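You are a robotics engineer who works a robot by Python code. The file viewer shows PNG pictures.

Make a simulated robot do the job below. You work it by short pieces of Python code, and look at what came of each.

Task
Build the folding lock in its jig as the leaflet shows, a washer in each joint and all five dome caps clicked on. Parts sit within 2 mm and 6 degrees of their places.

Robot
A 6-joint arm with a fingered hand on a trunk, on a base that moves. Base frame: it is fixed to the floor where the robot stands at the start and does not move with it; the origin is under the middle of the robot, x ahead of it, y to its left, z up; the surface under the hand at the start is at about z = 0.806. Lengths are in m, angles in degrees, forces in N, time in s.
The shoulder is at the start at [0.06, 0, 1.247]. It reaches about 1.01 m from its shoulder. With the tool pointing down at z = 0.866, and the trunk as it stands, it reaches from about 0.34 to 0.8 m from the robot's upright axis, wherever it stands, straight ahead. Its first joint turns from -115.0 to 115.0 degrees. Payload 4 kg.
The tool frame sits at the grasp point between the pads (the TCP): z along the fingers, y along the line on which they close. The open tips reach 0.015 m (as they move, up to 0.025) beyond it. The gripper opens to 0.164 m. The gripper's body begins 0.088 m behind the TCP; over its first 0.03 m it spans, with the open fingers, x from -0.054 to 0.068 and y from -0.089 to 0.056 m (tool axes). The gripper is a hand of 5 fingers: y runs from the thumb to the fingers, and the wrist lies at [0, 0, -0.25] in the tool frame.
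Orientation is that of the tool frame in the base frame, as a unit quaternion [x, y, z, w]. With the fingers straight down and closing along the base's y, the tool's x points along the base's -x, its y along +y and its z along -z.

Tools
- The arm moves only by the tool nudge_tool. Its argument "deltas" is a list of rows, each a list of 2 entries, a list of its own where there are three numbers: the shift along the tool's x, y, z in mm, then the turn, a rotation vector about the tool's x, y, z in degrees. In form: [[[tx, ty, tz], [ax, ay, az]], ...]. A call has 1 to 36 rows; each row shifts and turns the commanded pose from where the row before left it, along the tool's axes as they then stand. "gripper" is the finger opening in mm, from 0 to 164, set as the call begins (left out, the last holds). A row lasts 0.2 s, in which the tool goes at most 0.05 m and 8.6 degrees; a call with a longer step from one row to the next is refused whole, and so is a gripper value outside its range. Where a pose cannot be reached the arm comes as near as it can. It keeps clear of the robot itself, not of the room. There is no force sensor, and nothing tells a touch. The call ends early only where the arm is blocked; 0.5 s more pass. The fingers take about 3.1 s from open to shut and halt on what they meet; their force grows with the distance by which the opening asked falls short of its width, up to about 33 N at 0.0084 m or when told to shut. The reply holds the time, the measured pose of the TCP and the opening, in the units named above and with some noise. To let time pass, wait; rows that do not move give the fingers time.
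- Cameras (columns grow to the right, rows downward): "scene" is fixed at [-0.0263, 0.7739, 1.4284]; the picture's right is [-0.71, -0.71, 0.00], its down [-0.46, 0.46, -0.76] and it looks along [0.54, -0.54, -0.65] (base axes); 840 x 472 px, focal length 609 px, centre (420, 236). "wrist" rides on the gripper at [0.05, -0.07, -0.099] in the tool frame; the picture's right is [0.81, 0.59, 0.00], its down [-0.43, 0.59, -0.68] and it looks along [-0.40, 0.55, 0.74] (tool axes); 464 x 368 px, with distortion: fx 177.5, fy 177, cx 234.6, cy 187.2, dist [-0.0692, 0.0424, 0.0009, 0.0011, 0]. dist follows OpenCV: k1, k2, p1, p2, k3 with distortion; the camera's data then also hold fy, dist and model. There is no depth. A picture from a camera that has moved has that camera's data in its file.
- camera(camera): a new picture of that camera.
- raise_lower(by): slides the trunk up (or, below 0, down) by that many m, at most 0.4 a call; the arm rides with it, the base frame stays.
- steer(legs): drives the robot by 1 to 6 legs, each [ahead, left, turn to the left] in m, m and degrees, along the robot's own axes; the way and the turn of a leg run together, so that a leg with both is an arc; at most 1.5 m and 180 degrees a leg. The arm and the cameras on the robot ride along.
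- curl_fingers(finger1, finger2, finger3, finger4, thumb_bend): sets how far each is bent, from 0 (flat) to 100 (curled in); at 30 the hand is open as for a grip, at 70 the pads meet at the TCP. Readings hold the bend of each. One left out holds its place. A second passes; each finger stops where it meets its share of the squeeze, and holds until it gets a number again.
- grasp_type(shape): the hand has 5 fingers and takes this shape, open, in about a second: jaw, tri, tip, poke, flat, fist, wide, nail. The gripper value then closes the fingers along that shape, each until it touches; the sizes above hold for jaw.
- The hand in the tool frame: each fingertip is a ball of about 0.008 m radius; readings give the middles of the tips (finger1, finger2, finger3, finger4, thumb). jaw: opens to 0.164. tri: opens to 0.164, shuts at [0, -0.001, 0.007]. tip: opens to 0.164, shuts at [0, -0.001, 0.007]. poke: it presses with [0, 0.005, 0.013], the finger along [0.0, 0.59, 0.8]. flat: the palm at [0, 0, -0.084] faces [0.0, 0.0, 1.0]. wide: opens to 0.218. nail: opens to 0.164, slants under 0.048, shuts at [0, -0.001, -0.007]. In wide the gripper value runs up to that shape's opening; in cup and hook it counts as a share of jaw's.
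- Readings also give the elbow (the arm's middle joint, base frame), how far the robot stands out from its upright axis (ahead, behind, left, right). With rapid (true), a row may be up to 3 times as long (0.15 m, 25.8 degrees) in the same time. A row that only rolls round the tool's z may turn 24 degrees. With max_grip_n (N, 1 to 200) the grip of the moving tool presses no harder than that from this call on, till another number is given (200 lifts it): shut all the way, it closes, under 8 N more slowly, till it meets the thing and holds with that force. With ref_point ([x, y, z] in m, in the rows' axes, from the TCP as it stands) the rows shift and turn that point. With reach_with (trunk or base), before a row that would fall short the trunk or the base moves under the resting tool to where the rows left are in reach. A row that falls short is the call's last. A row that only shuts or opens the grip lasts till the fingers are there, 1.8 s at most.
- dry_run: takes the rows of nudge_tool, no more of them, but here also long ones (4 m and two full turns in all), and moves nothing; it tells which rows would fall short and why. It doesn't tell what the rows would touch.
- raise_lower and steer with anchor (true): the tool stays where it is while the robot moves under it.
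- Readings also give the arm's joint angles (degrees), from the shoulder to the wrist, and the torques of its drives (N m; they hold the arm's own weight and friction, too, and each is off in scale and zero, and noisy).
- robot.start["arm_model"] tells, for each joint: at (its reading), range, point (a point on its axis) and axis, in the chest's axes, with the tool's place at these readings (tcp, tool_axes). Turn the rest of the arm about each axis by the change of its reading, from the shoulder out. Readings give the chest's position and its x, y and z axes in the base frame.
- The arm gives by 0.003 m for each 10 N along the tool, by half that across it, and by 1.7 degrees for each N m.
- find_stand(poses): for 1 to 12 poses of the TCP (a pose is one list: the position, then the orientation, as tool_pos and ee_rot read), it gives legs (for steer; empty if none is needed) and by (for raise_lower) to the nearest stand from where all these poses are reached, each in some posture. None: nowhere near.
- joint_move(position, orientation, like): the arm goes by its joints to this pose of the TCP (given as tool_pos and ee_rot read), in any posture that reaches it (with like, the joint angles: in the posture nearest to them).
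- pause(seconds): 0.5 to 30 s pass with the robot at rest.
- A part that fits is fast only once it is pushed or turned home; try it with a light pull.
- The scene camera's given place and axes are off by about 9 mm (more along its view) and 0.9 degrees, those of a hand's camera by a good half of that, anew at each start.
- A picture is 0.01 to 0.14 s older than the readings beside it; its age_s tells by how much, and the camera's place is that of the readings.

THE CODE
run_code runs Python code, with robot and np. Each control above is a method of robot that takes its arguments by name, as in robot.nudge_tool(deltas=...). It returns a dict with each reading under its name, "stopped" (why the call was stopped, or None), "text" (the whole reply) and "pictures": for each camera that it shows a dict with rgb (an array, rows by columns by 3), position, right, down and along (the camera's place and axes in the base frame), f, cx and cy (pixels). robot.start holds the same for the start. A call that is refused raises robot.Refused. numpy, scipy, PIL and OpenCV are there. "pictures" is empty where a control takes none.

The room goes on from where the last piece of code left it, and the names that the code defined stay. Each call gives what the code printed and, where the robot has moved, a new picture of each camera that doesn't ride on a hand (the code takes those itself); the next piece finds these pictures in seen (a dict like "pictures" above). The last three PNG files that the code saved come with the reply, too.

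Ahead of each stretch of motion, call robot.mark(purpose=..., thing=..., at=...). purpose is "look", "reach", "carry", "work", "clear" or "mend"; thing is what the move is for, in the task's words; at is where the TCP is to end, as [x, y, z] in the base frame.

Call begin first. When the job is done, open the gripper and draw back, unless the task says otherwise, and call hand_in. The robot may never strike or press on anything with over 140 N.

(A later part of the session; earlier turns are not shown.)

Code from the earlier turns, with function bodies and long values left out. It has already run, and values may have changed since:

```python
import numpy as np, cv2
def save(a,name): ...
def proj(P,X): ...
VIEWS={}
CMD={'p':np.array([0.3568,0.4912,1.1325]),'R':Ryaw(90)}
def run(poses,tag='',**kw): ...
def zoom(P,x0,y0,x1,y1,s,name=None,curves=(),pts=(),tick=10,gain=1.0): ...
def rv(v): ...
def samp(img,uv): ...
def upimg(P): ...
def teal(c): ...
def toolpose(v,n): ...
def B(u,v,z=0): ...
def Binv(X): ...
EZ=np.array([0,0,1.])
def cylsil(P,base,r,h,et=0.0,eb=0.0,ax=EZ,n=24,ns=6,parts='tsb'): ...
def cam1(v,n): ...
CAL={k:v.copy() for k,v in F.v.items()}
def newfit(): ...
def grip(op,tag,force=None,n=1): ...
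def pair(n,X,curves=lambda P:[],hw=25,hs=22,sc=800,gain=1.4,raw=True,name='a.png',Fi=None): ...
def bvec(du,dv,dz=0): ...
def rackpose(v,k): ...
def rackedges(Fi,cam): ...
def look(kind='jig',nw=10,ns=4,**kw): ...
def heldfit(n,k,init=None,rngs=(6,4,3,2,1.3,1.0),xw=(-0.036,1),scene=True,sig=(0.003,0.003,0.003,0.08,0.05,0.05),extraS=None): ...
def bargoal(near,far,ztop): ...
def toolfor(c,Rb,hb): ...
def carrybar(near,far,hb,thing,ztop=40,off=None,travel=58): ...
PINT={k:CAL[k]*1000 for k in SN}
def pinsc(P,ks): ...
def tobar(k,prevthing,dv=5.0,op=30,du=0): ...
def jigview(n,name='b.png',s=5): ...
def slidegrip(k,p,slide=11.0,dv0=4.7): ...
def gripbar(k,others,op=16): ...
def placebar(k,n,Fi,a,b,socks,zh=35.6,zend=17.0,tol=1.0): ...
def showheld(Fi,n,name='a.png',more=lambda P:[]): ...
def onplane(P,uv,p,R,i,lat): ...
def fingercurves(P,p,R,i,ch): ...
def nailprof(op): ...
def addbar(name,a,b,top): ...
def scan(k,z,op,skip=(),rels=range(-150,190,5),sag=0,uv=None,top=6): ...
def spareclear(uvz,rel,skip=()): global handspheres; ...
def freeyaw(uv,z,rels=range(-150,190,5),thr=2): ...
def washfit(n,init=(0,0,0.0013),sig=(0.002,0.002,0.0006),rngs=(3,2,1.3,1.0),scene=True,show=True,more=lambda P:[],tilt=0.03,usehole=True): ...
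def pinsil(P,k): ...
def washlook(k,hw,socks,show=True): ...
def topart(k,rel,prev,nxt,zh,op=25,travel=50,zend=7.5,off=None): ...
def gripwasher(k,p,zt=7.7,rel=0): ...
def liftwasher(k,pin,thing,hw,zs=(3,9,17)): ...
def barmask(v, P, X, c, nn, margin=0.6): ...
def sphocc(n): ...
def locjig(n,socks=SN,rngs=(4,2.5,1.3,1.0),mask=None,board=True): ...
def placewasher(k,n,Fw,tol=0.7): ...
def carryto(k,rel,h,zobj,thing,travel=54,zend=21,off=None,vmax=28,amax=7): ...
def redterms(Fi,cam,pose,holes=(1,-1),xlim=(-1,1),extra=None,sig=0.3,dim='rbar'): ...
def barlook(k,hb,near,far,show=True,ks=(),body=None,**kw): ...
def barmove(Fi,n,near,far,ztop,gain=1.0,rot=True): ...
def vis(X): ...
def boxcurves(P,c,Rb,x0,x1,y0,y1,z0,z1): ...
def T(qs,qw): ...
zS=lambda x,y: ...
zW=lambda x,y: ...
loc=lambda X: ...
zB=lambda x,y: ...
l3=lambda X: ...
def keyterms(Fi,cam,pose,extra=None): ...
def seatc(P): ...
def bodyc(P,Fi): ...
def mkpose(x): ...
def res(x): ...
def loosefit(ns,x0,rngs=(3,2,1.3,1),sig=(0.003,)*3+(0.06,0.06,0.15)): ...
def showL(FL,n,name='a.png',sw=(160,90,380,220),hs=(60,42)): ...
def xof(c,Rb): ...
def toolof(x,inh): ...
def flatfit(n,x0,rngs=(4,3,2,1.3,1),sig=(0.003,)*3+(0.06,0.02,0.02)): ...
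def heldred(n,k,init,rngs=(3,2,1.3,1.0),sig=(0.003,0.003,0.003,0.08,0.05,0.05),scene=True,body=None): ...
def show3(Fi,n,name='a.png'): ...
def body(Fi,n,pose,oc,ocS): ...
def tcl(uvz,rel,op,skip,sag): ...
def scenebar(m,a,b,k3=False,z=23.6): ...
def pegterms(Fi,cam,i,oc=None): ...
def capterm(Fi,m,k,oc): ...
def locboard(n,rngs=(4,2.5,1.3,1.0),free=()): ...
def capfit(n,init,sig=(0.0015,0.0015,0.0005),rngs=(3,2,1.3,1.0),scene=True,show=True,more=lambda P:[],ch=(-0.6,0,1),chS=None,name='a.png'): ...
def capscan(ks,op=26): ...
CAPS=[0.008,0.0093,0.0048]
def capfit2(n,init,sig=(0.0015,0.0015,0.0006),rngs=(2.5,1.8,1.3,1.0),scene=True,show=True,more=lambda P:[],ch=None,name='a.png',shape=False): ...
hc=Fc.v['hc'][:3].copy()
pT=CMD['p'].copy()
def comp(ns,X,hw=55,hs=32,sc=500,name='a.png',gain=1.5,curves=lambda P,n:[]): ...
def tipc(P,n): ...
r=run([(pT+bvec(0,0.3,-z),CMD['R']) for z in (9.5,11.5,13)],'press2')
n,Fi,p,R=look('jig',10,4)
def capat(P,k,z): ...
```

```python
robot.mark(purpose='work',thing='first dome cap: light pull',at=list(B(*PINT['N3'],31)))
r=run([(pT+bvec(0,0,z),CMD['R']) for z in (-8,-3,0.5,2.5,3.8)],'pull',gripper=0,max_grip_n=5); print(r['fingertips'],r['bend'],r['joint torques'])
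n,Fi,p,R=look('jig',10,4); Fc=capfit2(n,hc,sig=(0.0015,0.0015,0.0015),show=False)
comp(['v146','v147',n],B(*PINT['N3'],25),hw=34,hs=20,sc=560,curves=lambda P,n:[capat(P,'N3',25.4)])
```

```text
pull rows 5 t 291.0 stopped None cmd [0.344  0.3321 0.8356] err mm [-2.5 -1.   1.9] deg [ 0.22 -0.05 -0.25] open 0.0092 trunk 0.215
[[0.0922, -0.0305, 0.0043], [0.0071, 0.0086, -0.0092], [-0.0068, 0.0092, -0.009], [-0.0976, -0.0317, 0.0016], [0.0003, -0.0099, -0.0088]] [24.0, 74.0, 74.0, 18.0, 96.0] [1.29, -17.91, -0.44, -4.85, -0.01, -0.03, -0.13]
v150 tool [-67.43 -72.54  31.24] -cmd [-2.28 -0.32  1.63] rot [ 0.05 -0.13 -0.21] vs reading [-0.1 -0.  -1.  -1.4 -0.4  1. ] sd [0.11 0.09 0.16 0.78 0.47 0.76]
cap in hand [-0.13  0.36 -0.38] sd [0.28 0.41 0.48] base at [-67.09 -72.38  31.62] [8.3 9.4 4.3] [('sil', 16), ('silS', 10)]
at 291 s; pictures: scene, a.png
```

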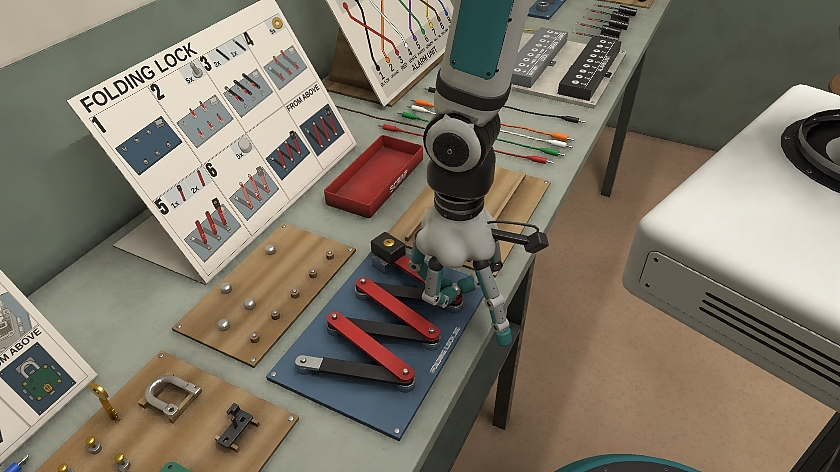

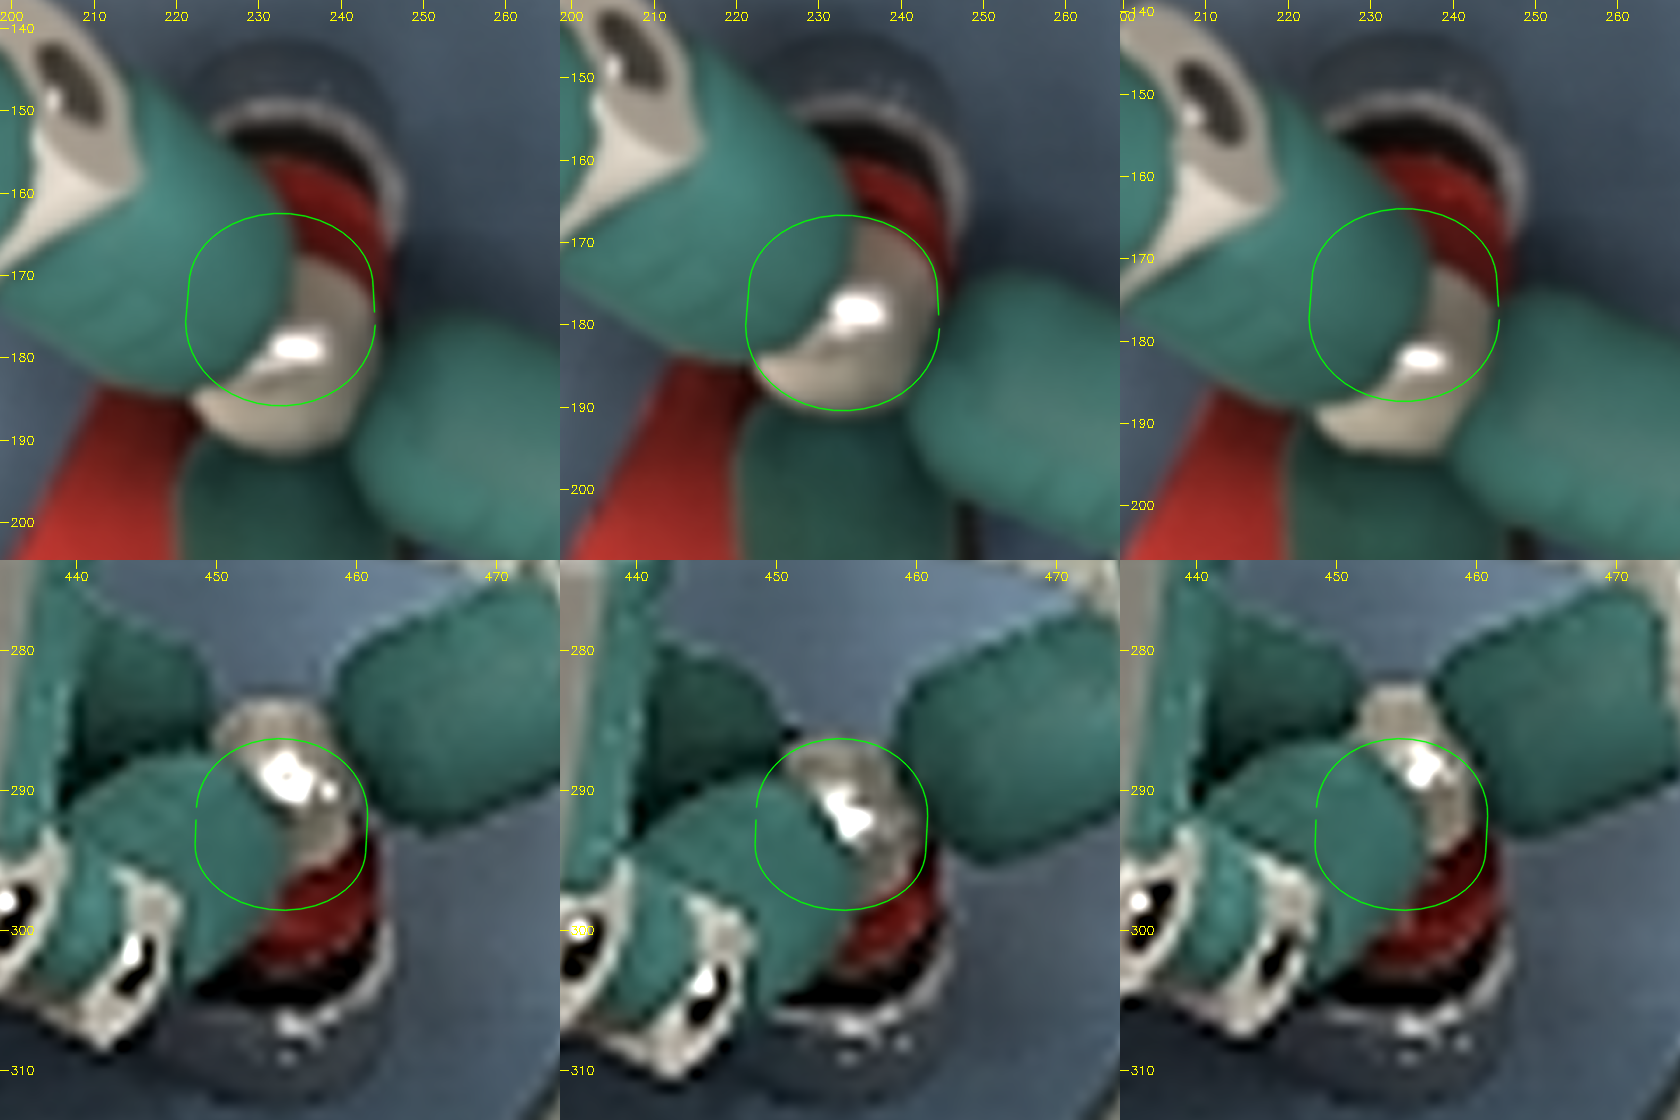

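```python
cb=Binv(Fc.pose(Fc.v)[0]); e=np.array(PINT['N3'])-cb[:2]; p0=CMD['p'].copy(); dz=cb[2]-25.6
robot.mark(purpose='mend',thing='first dome cap: set back on its pin',at=list(B(*PINT['N3'],25.2)))
r=run([(p0+bvec(e[0]*0.9,e[1]*0.9,-dz*f),CMD['R']) for f in (0.2,0.4,0.7,1)],'thread'); print(r['fingertips'],r['bend'])
n,Fi,p,R=look('jig',10,4); Fc=capfit2(n,Fc.v['hc'],sig=(0.0015,0.0015,0.0015),show=False)
comp(['v147','v150',n],B(*PINT['N3'],25),hw=34,hs=20,sc=560,curves=lambda P,n:[capat(P,'N3',25.4)])
```

```text
thread rows 4 t 292.1 stopped None cmd [0.3434 0.3324 0.8296] err mm [-1.5  0.2  0.3] deg [ 0.22 -0.05 -0.25] open 0.0092 trunk 0.215
[[0.0922, -0.0305, 0.0043], [0.0071, 0.0086, -0.0092], [-0.0068, 0.0092, -0.009], [-0.0969, -0.0321, 0.0028], [0.0003, -0.0099, -0.0088]] [24.0, 74.0, 74.0, 18.0, 96.0]
v151 tool [-68.34 -71.68  24.25] -cmd [-2.75 -0.07  0.67] rot [ 0.06 -0.11 -0.17] vs reading [-0.6 -0.4  0.1 -1.5  0.2  1.1] sd [0.17 0.15 0.23 0.98 0.49 0.93]
cap in hand [-0.38  0.49 -1.  ] sd [0.29 0.4  0.48] base at [-67.73 -71.61  25.26] [8.3 9.4 4.3] [('sil', 17), ('silS', 9)]
at 292 s; pictures: scene, a.png
```

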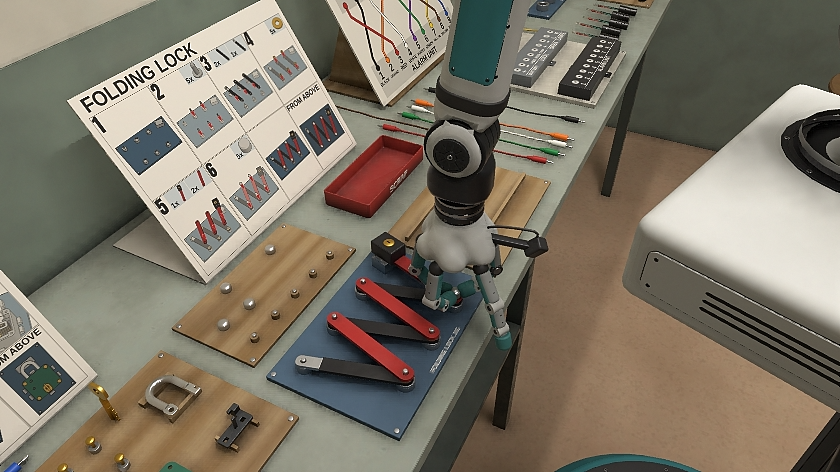

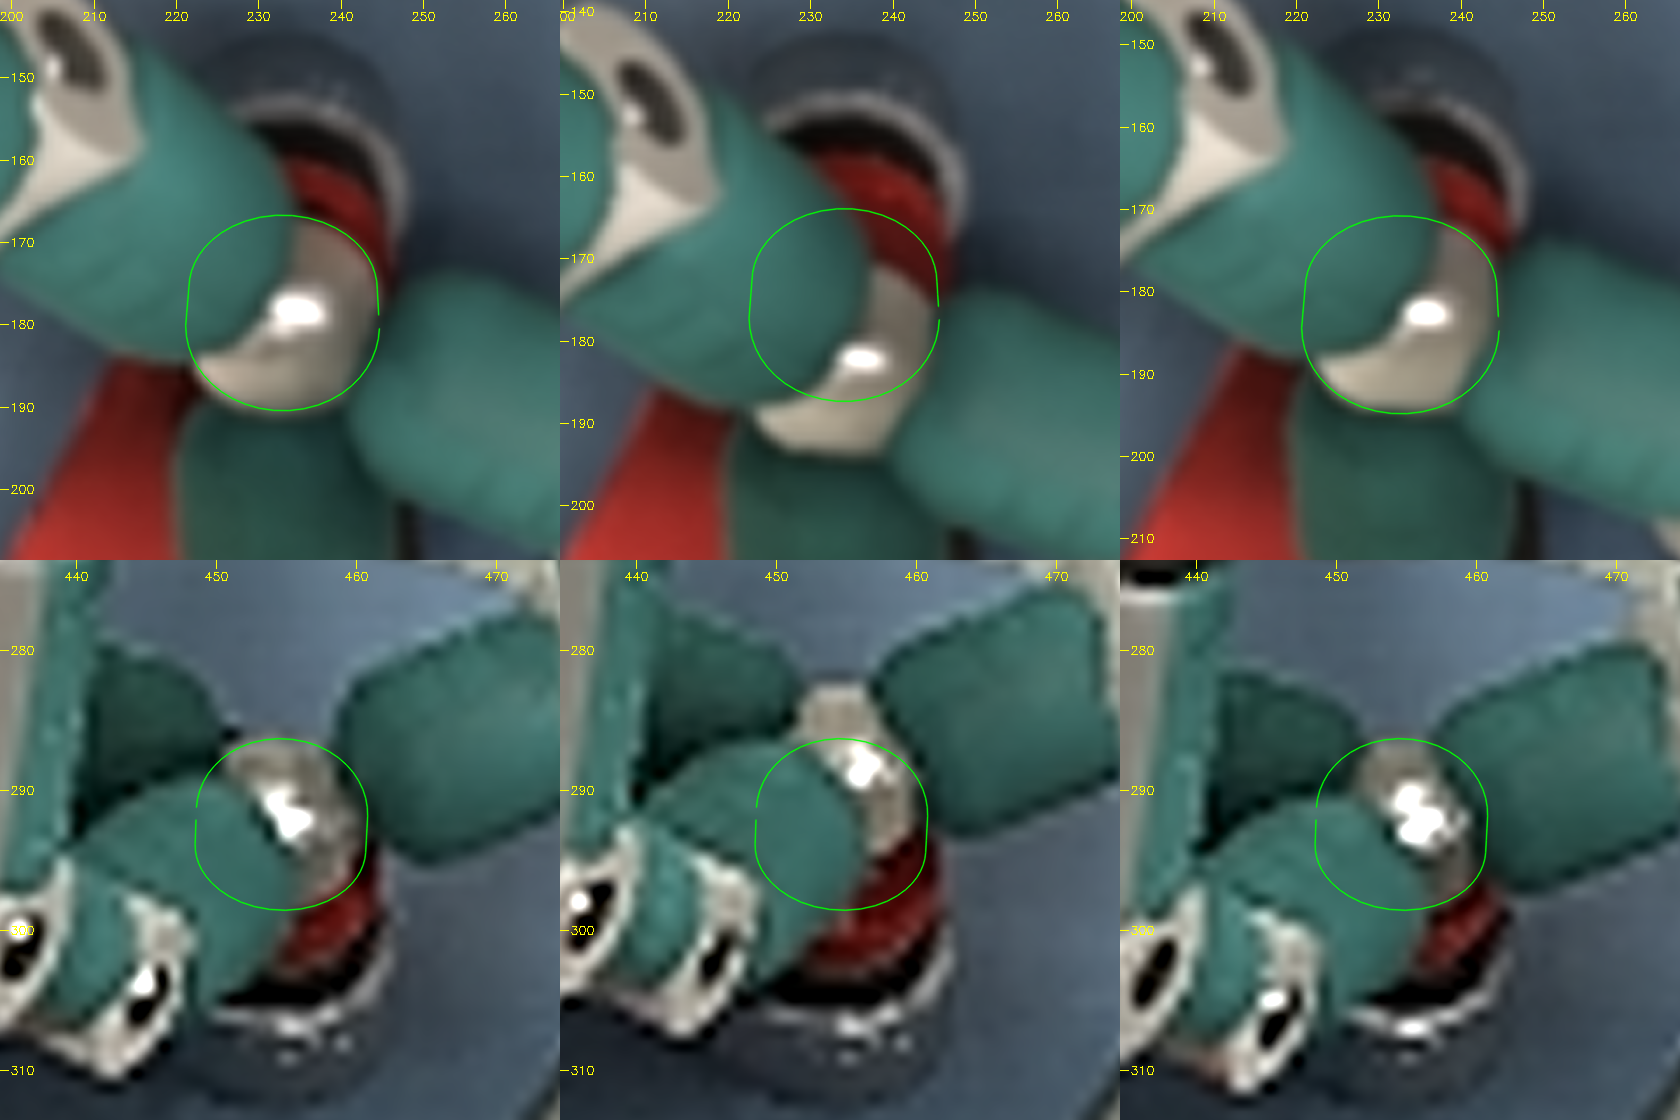

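```python
r=grip(21,'release',force=200); print(r['fingertips'],r['bend'])
robot.mark(purpose='work',thing='first dome cap: press on its top till it clicks',at=list(B(*PINT['N3'],30)))
p0=CMD['p'].copy()
r=run([(p0+bvec(0.3*f,0,15*f),CMD['R']) for f in (0.3,0.75,1)],'rise'); print(r['fingertips'],r['bend'])
n,Fi,p,R=look('jig',10,4); nfree=n
def capon(n,k,z0=25.0,scene=True,show=True,name='a.png',shape=False,sxy=0.0008):
    Fi=newfit(); Fi.add('cp',np.r_[np.array(PINT[k])/1000,z0/1000,0,0],[sxy,sxy,0.002,0.02,0.02]); Fi.add('cs',np.array(CAPS),[0.0004,0.0008,0.0015] if shape else [1e-5]*3)
    def pose(v): return B(*(v['cp'][:3]*1000)),rv(np.r_[v['cp'][3:],0])@EZ
    def sil(v,P):
        c,ax=pose(v); return cylsil(P,c,*v['cs'],0.0003,ax=ax,ns=2)
    def mk(v,P,X,c,nn):
        up=upimg(P); f=lambda o:samp(up,(c+nn*o+0.5)*3-0.5)
        return ~teal(f(1.8))&~teal(f(-1.8))&~teal(f(0))
    Fi.term(n,sil,mask=mk,name='sil',thr=3,sig=0.4)
    if scene: Fi.term('S'+n,sil,mask=mk,name='silS',thr=4,sig=0.4)
    Fi.solve((2.5,1.8,1.3,1.0)); Fi.pose=pose; c,ax=pose(Fi.v)
    print('cap on',k,Binv(c).round(2),'sd',(Fi.sd['cp'][:3]*1000).round(2),(Fi.v['cs']*1000).round(2),[(t['name'],int(t['ok'].sum())) for t in Fi.terms])
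    if show: pair(n,c+ax*0.002,Fi=Fi,hw=26,hs=16,sc=600,gain=1.6,name=name)
    return Fi
Fo=capon(n,'N3')
```

```text
release rows 1 t 293.5 stopped None cmd [0.3434 0.3324 0.8296] err mm [-1.8  0.1  0.3] deg [ 0.22 -0.05 -0.25] open 0.0213 trunk 0.215
[[0.0962, -0.0312, 0.0019], [0.0096, 0.0144, -0.0075], [-0.0099, 0.0139, -0.0096], [-0.0996, -0.0325, -0.0011], [0.0004, -0.017, -0.0088]] [21.0, 72.0, 72.0, 17.0, 59.0]
rise rows 3 t 294.6 stopped None cmd [0.3436 0.3325 0.8446] err mm [-1.9  0.5  0.7] deg [ 0.22 -0.05 -0.25] open 0.0205 trunk 0.215
[[0.1104, -0.0352, -0.0095], [0.0109, 0.0151, -0.0074], [-0.0111, 0.0146, -0.0079], [-0.1119, -0.0359, -0.0094], [-0.0004, -0.0178, -0.007]] [2.0, 71.0, 71.0, 0.0, 59.0]
v152 tool [-68.1  -72.24  39.41] -cmd [-2.63 -0.62  0.83] rot [-0.   -0.11 -0.14] vs reading [-0.6 -0.6  0.5 -3.4 -0.4  1.3] sd [0.1  0.11 0.18 0.96 0.82 0.76]
cap on N3 [-67.58 -71.29  26.  ] sd [0.18 0.1  0.22] [8.3 9.4 4.3] [('sil', 37), ('silS', 30)]
at 295 s; pictures: scene, a.png
```

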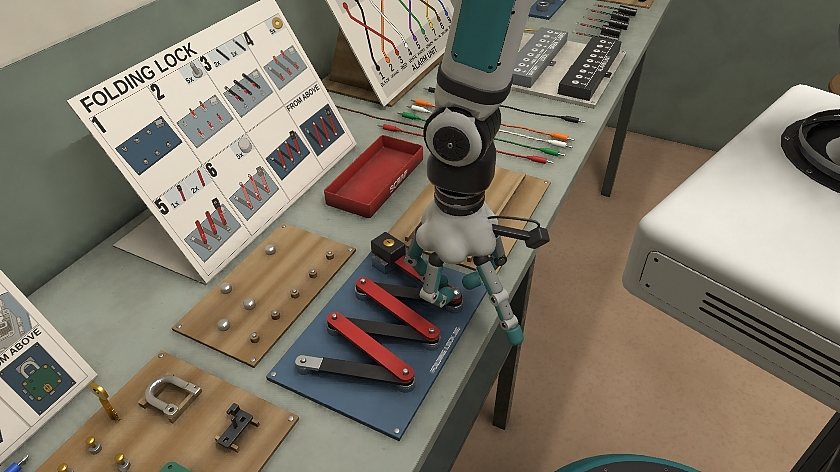

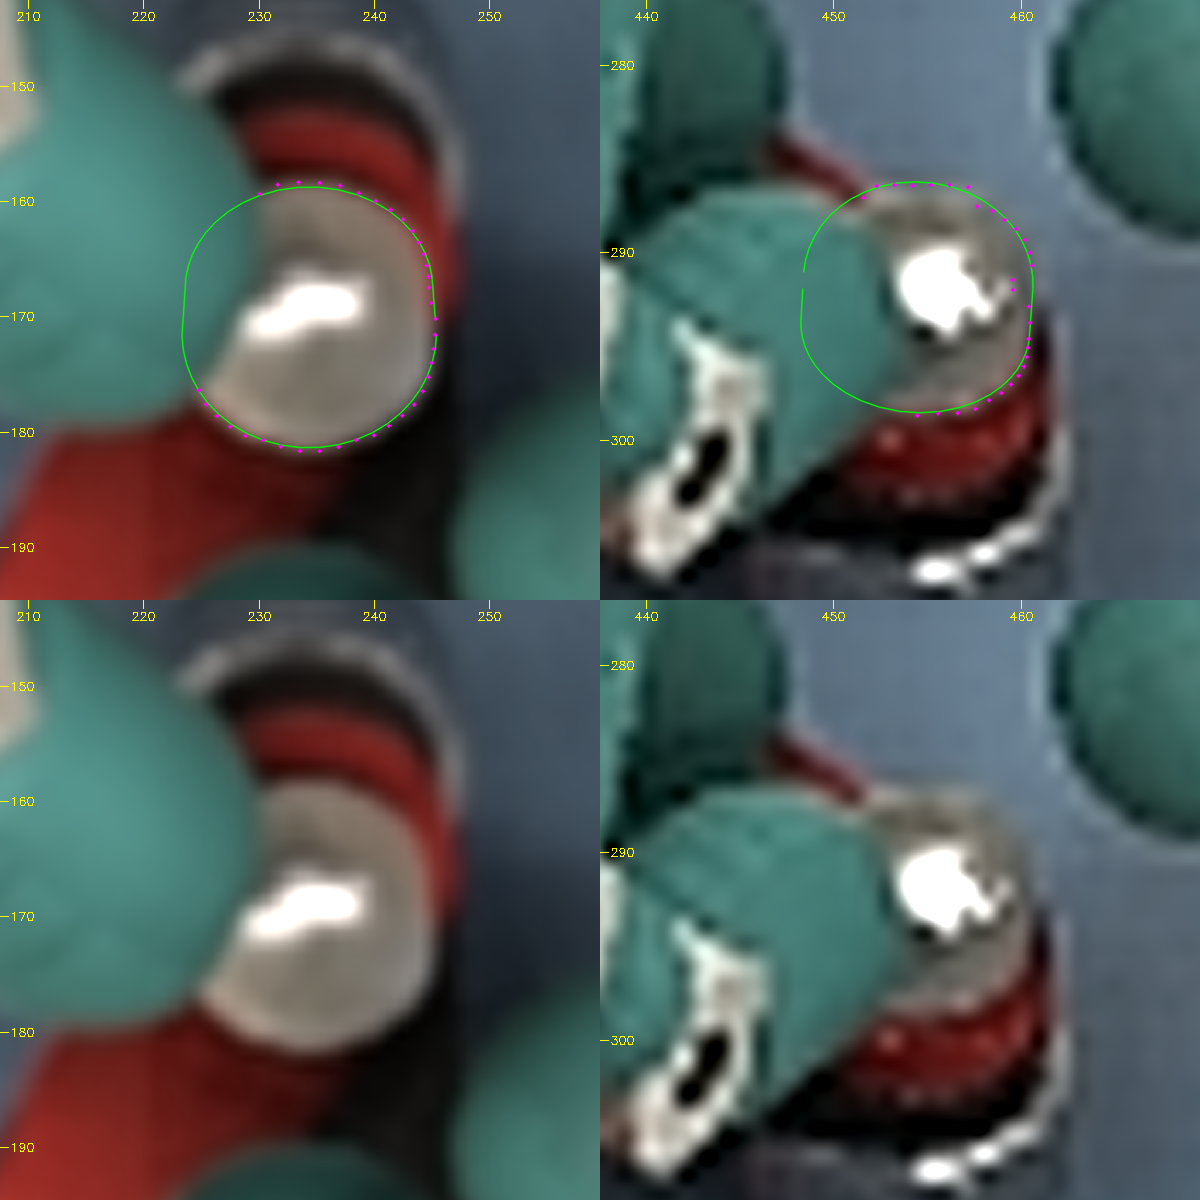

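```python
p0=CMD['p'].copy(); pR=p0.copy()
r=run([(p0,CMD['R'])]+[(p0+bvec(0.4,0.6,-z),CMD['R']) for z in (2,5,9,13,16,18)],'press',gripper=0,max_grip_n=200); print(r['fingertips'],r['bend'],r['joint torques'])
n,Fi,p,R=look('jig',10,4)
comp([nfree,n],B(*PINT['N3'],28),hw=34,hs=20,sc=560,curves=lambda P,n:[capat(P,'N3',25.7)])
```

```text
press rows 7 t 297.0 stopped None cmd [0.3438 0.3332 0.8266] err mm [-2.2 -0.3 14.7] deg [ 0.14 -0.39 -0.25] open 0.0001 trunk 0.215
[[0.0913, -0.0296, 0.0039], [0.0058, 0.0045, -0.0079], [-0.0072, 0.0039, -0.008], [-0.0899, -0.0285, 0.0054], [0.0005, -0.0039, -0.0086]] [25.0, 76.0, 75.0, 26.0, 90.0] [1.38, -5.88, -0.29, -1.31, -0.09, -0.07, -0.15]
v153 tool [-65.93 -70.61  34.56] -cmd [-1.27  0.91 13.98] rot [ 0.05 -0.51 -0.13] vs reading [ 0.7  0.8 -0.4 -1.8 -1.5  1.4] sd [0.09 0.06 0.11 0.62 0.48 0.75]
at 297 s; pictures: scene, a.png
```

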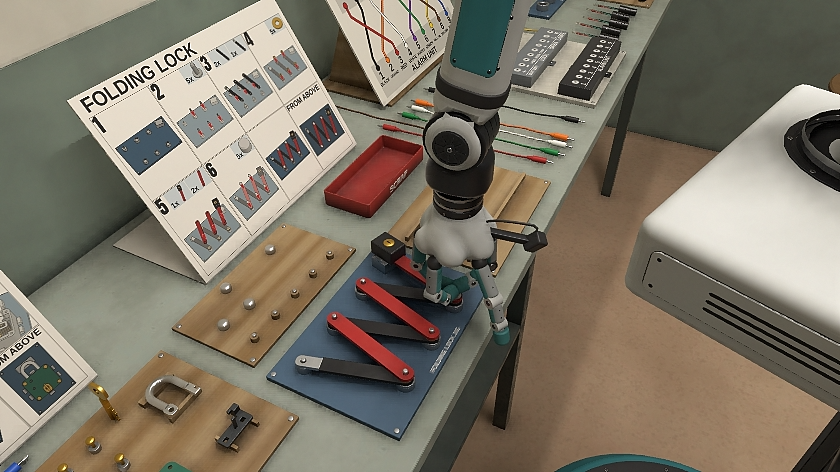

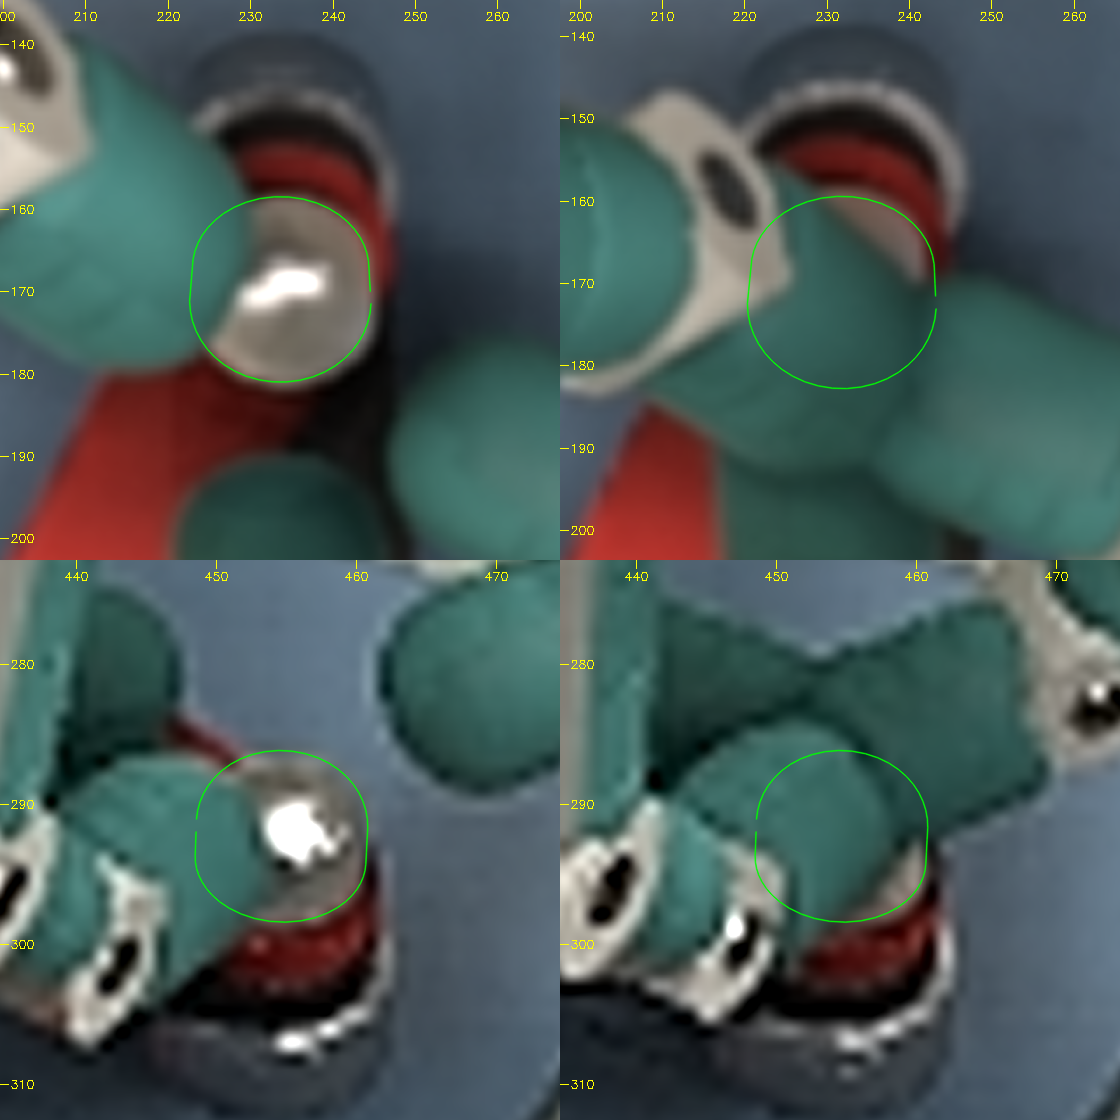

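```python
r=run([(pR+bvec(0.3,0.4,z),CMD['R']) for z in (-13,-7,-2,0)],'off'); 
r=grip(21,'open'); print(r['fingertips'],r['bend'])
n,Fi,p,R=look('jig',10,4); Fo=capon(n,'N3',show=False)
comp([nfree,n],B(*PINT['N3'],28),hw=24,hs=15,sc=600,curves=lambda P,n:[capat(P,'N3',25.7)])
```

```text
off rows 4 t 298.2 stopped None cmd [0.3438 0.333  0.8446] err mm [-2.5 -0.5  0.7] deg [ 0.11 -0.03 -0.25] open 0.0001 trunk 0.215
open rows 1 t 299.4 stopped None cmd [0.3438 0.333  0.8446] err mm [-2.5 -0.5  0.5] deg [ 0.11 -0.03 -0.25] open 0.0211 trunk 0.215
[[0.1108, -0.0364, -0.0089], [0.0112, 0.0146, -0.0086], [-0.0113, 0.0148, -0.0084], [-0.112, -0.0367, -0.011], [0.0002, -0.0175, -0.0059]] [0.0, 71.0, 71.0, 0.0, 59.0]
v154 tool [-67.25 -71.3   39.92] -cmd [-2.28  0.06  1.34] rot [-0.02 -0.18 -0.2 ] vs reading [ 0.2  0.5  0.3 -1.9 -2.   0.6] sd [0.09 0.08 0.15 0.71 0.48 0.67]
cap on N3 [-67.48 -72.21  24.91] sd [0.17 0.1  0.21] [8.3 9.4 4.3] [('sil', 34), ('silS', 33)]
at 299 s; pictures: scene, a.png
```

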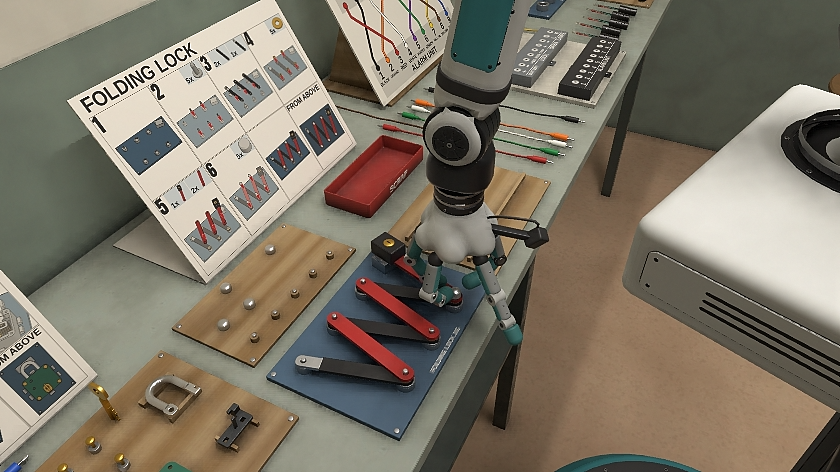

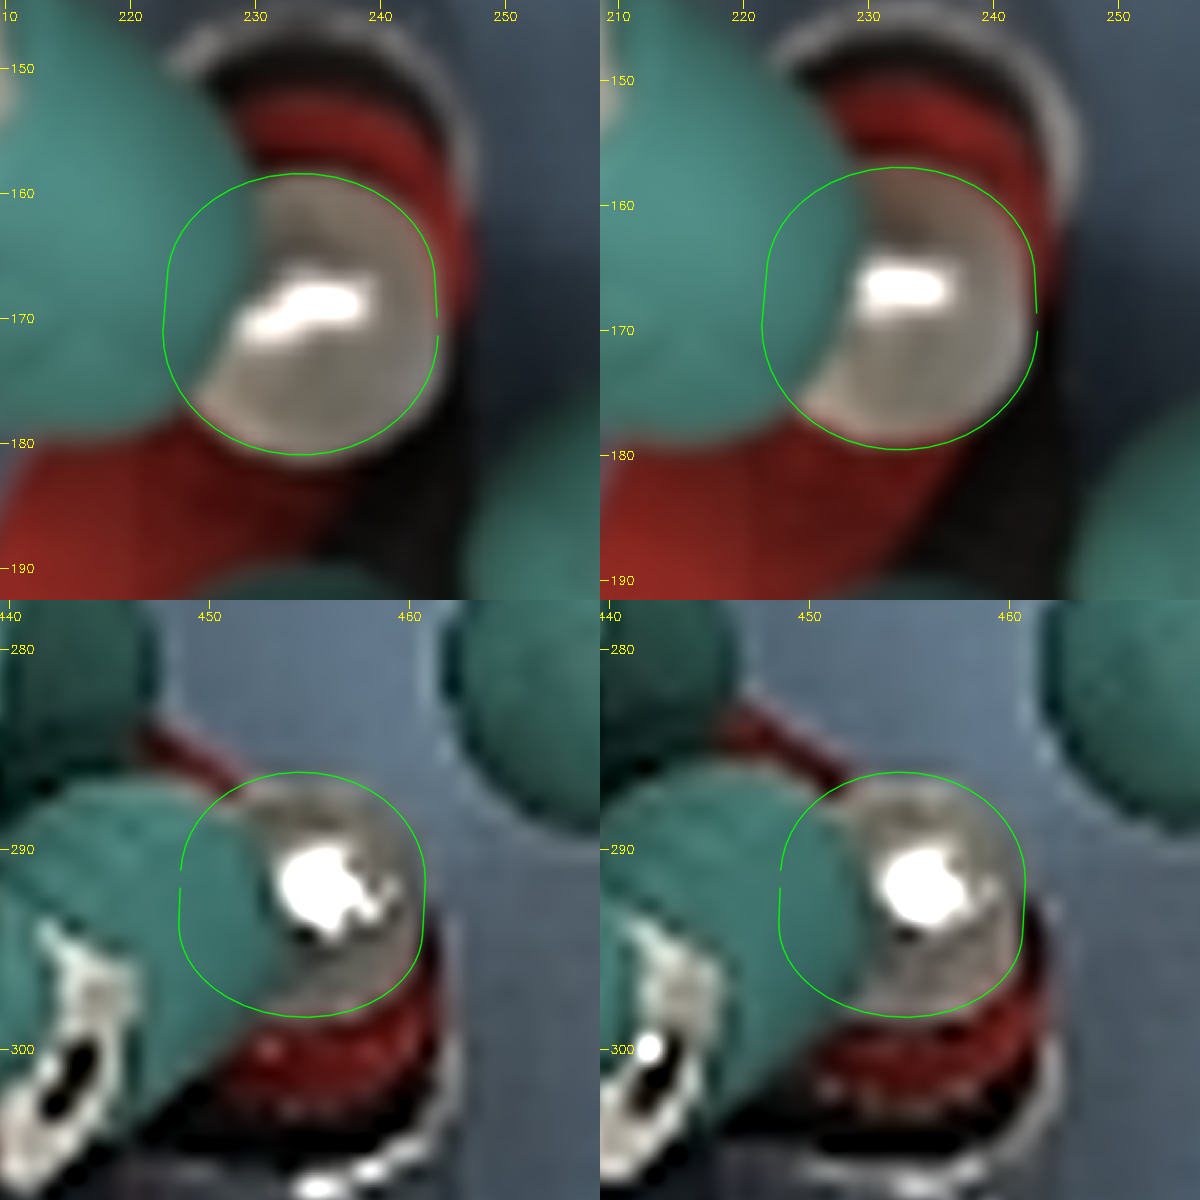

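```python
nclick=n
robot.mark(purpose='work',thing='first dome cap: light pull',at=list(B(*PINT['N3'],29)))
cb=Binv(Fo.pose(Fo.v)[0]); tb=Binv(p); p0=CMD['p'].copy(); d=np.r_[cb[:2]-tb[:2],26.0-tb[2]]
r=run([(p0+bvec(*(d*f)),CMD['R']) for f in (0.3,0.75,1)],'down')
r=grip(0,'pinch',force=5); print(r['fingertips'],r['bend'])
n1,Fi,p,R=look('jig',10,4)
p0=CMD['p'].copy()
r=run([(p0+bvec(0,0,z),CMD['R']) for z in (1.5,3.2)],'pull'); print(r['fingertips'],r['bend'],r['joint torques'])
n,Fi,p,R=look('jig',10,4); Fc=capfit2(n,[0,0,0.0012],sig=(0.0015,0.0015,0.0015),show=False)
comp([nclick,n1,n],B(*PINT['N3'],22),hw=34,hs=20,sc=560,curves=lambda P,n:[capat(P,'N3',24.9)])
```

```text
down rows 3 t 300.4 stopped None cmd [0.3439 0.3321 0.8306] err mm [-2.2  0.4  1.5] deg [ 0.11 -0.03 -0.25] open 0.0211 trunk 0.215
pinch rows 1 t 301.7 stopped None cmd [0.3439 0.3321 0.8306] err mm [-2.3  0.4  1.4] deg [ 0.11 -0.03 -0.25] open 0.0127 trunk 0.215
[[0.1037, -0.0332, -0.0029], [0.0083, 0.0119, -0.0082], [-0.0086, 0.011, -0.0076], [-0.1045, -0.034, -0.0035], [0.0003, -0.0143, -0.008]] [13.0, 73.0, 73.0, 13.0, 61.0]
v155 tool [-67.38 -72.53  25.75] -cmd [-2.09 -0.21  1.09] rot [ 0.06 -0.09 -0.27] vs reading [ 0.7  0.  -0.2 -1.   0.1 -0.8] sd [0.13 0.1  0.19 0.83 0.48 0.77]
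pull rows 2 t 302.6 stopped None cmd [0.3439 0.3321 0.8338] err mm [-2.2 -1.6  0.1] deg [ 0.11 -0.03 -0.25] open 0.0124 trunk 0.215
[[0.1, -0.0327, -0.0006], [0.0083, 0.0119, -0.0082], [-0.0086, 0.011, -0.0076], [-0.1005, -0.0322, -0.0007], [0.0003, -0.0143, -0.008]] [17.0, 73.0, 73.0, 16.0, 61.0] [1.33, -18.16, -0.24, -4.72, -0.07, 0.12, -0.1]
v156 tool [-67.86 -72.82  28.2 ] -cmd [-2.45 -0.63  0.34] rot [ 0.06 -0.12 -0.26] vs reading [ 0.5  0.3  0.3 -1.2 -1.3 -0.9] sd [0.13 0.11 0.2  0.88 0.46 0.8 ]
cap in hand [0.14 0.01 2.33] sd [0.22 0.3  0.38] base at [-67.94 -72.71  25.87] [8.3 9.4 4.3] [('sil', 25), ('silS', 16)]
at 303 s; pictures: scene, a.png
```

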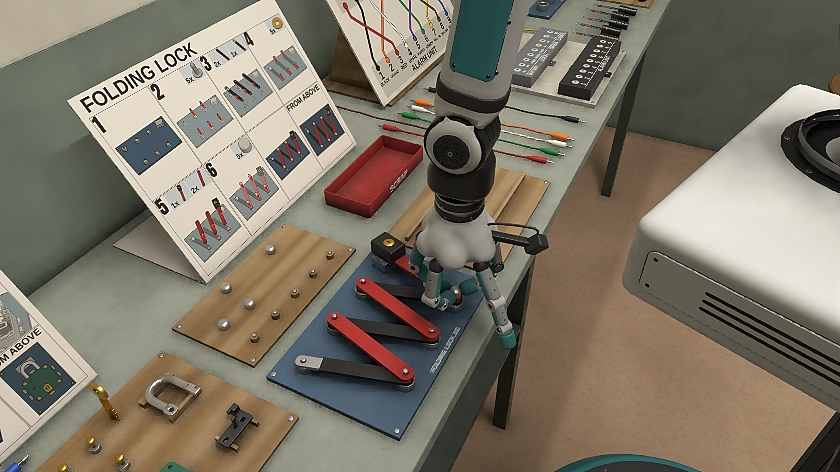

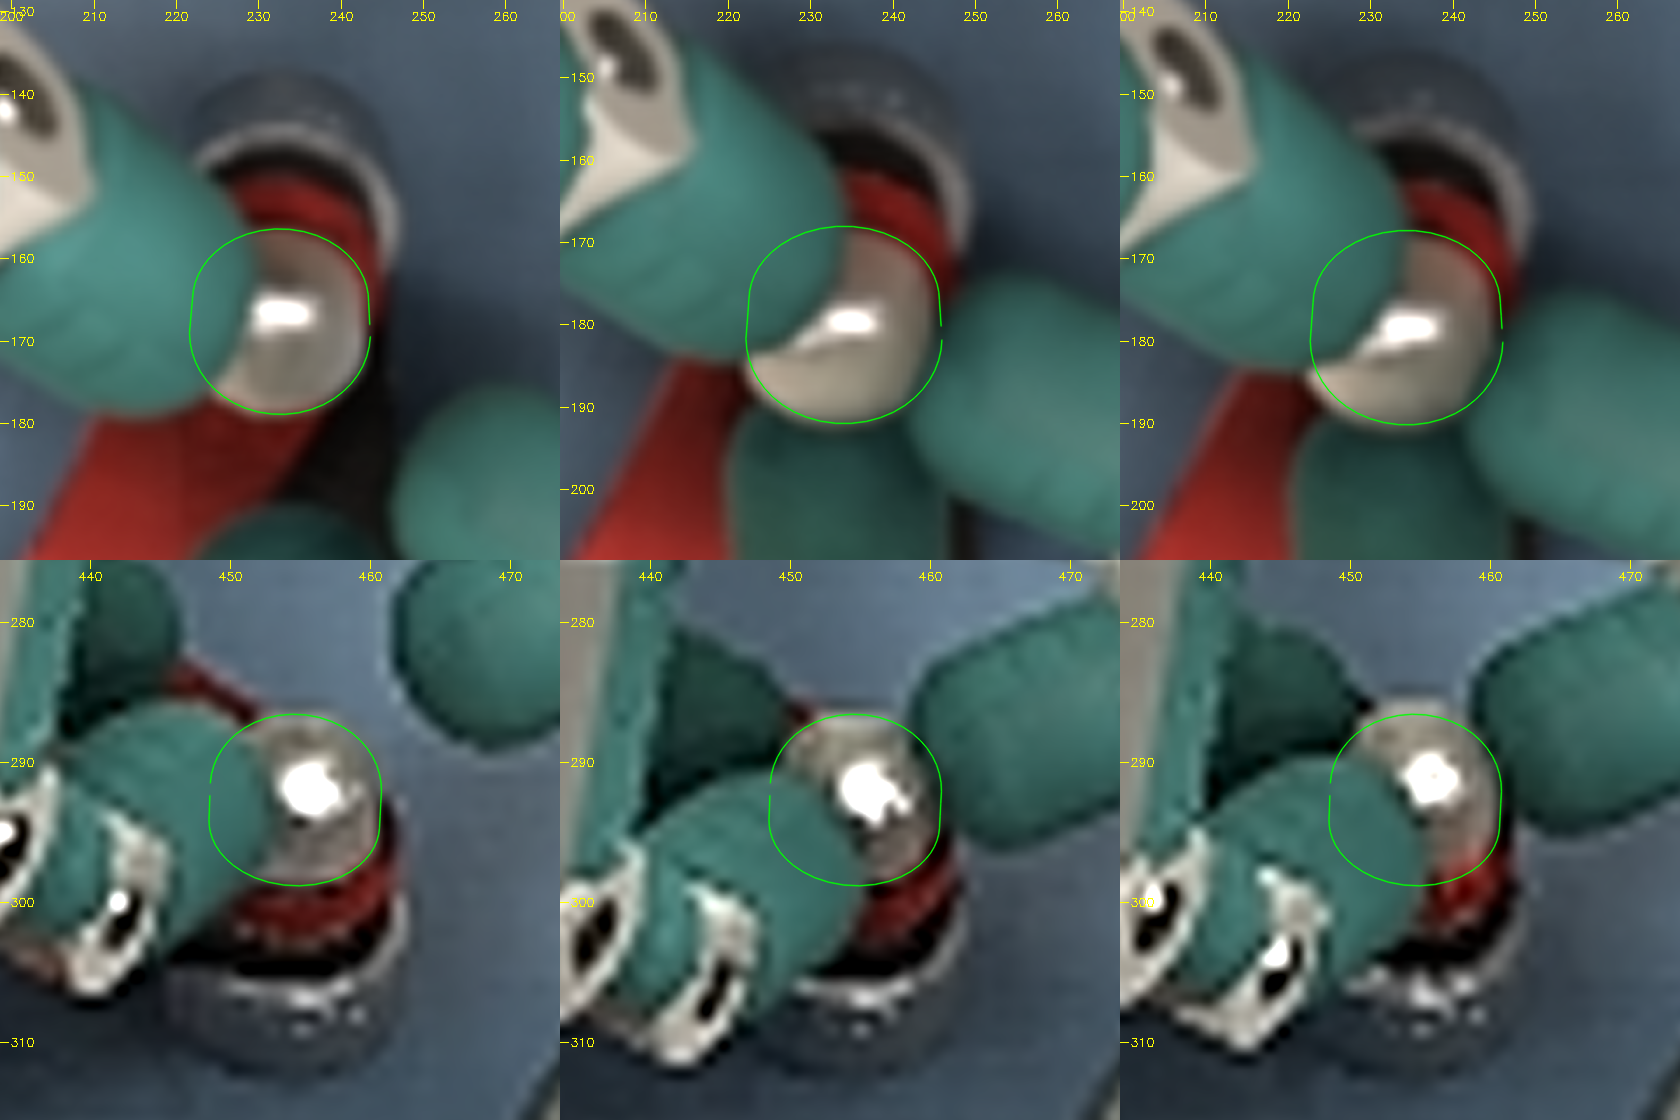

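```python
def barend(n,k,rb=11.0):
    # height at which the red bar's outer edge, the cap's rim and the socket's rim show in the wrist picture, along the side facing the camera
    P=cam1(CAL,n); up=upimg(P); c=B(*PINT[k],20); d=P['position']-c; d[2]=0; d/=np.linalg.norm(d); e=np.cross(EZ,d)
    zs=np.arange(5,34,0.1); out=[]
    for a in np.radians([5,12,19,26]):
        dd=d*np.cos(a)+e*np.sin(a)*(-1)
        X=np.array([B(*PINT[k],z)+dd*rb/1000 for z in zs]); q=proj(P,X); col=samp(up,(q+0.5)*3-0.5).astype(float); out.append(col)
    return zs,np.mean(out,0),q
import matplotlib; matplotlib.use('Agg')
import matplotlib.pyplot as plt
def endplot(ns,k):
    fig,ax=plt.subplots(2,1,figsize=(10,7))
    for nn_ in ns:
        zs,col,q=barend(nn_,k); ax[0].plot(zs,col[:,0]-col[:,1],label=nn_); ax[1].plot(zs,col[:,1],label=nn_)
    for a in ax: a.grid(); a.legend(); a.set_xticks(range(5,35))
    ax[0].set_title('R-G'); ax[1].set_title('G'); fig.savefig('b.png'); plt.close(fig)
endplot([nfree,nclick,n1,n],'N3')
```

```text
Traceback (most recent call last):
  File "code168", line 9, in <module>
    import matplotlib; matplotlib.use('Agg')
    ^^^^^^^^^^^^^^^^^
ModuleNotFoundError: No module named 'matplotlib'
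at 303 s; pictures: none, as the robot has not moved
```

```python
def endz(n,k,pr=True):
    zs,col,q=barend(n,k); rg=col[:,0]-col[:,1]; g=col[:,1]
    from scipy.ndimage import gaussian_filter1d as gf
    drg=np.gradient(gf(rg,3)); dg=np.gradient(gf(g,3))
    f=lambda a,lo,hi:zs[(zs>lo)&(zs<hi)][np.argmax(a[(zs>lo)&(zs<hi)])]
    zr=f(drg,17,26); zc=f(dg,zr+2,33.5); zs_=f(g,9,17); zb=f(-dg,zs_,zr)
    if pr: print(n,'socket rim %.1f black edge %.1f red edge %.1f cap rim %.1f  cap-red %.1f'%(zs_,zb,zr,zc,zc-zr))
    return zs_,zb,zr,zc
for x in ['v146','v147','v150','v151',nfree,nclick,n1,n]: endz(x,'N3')
```

```text
v146 socket rim 12.5 black edge 15.3 red edge 22.0 cap rim 33.5  cap-red 11.5
v147 socket rim 12.2 black edge 15.0 red edge 21.7 cap rim 29.7  cap-red 8.0
v150 socket rim 12.2 black edge 15.1 red edge 21.8 cap rim 29.7  cap-red 7.9
v151 socket rim 11.8 black edge 14.3 red edge 20.9 cap rim 29.2  cap-red 8.3
v152 socket rim 12.3 black edge 14.8 red edge 22.1 cap rim 30.0  cap-red 7.9
v154 socket rim 12.4 black edge 15.2 red edge 21.6 cap rim 29.8  cap-red 8.2
v155 socket rim 11.6 black edge 14.3 red edge 21.3 cap rim 29.5  cap-red 8.2
v156 socket rim 12.3 black edge 15.4 red edge 22.1 cap rim 29.8  cap-red 7.7
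at 303 s; pictures: none, as the robot has not moved
```

```python
n2=n; p0=CMD['p'].copy()
r=run([(p0+bvec(0.3,0.4,2.6),CMD['R'])],'pull2'); print(r['fingertips'],r['bend'],r['joint torques'])
n,Fi,p,R=look('jig',10,4); Fc=capfit2(n,[0,0,0.0025],sig=(0.0015,0.0015,0.0015),show=False); endz(n,'N3')
comp([n1,n2,n],B(*PINT['N3'],22),hw=34,hs=20,sc=560,curves=lambda P,n:[capat(P,'N3',24.9)])
```

```text
pull2 rows 1 t 303.3 stopped None cmd [0.344  0.3325 0.8364] err mm [-3.2 -0.4  1. ] deg [ 0.11 -0.03 -0.25] open 0.0111 trunk 0.215
[[0.0938, -0.0298, 0.0024], [0.0077, 0.0114, -0.0078], [-0.0086, 0.011, -0.0076], [-0.1005, -0.0322, -0.0007], [-0.0003, -0.0131, -0.0063]] [23.0, 73.0, 73.0, 16.0, 62.0] [1.07, -18.81, -0.38, -5.73, -0.12, -0.16, -0.09]
v157 tool [-67.19 -72.3   30.88] -cmd [-2.14 -0.4   0.42] rot [ 0.02 -0.07 -0.24] vs reading [ 0.4 -0.2 -0.3 -2.1 -0.1 -0.5] sd [0.12 0.09 0.16 0.75 0.46 0.77]
cap in hand [-0.32  0.52  5.38] sd [0.21 0.3  0.39] base at [-66.58 -72.16  25.5 ] [8.3 9.4 4.3] [('sil', 23), ('silS', 15)]
v157 socket rim 12.4 black edge 16.1 red edge 22.3 cap rim 31.3  cap-red 9.0
at 303 s; pictures: scene, a.png
```

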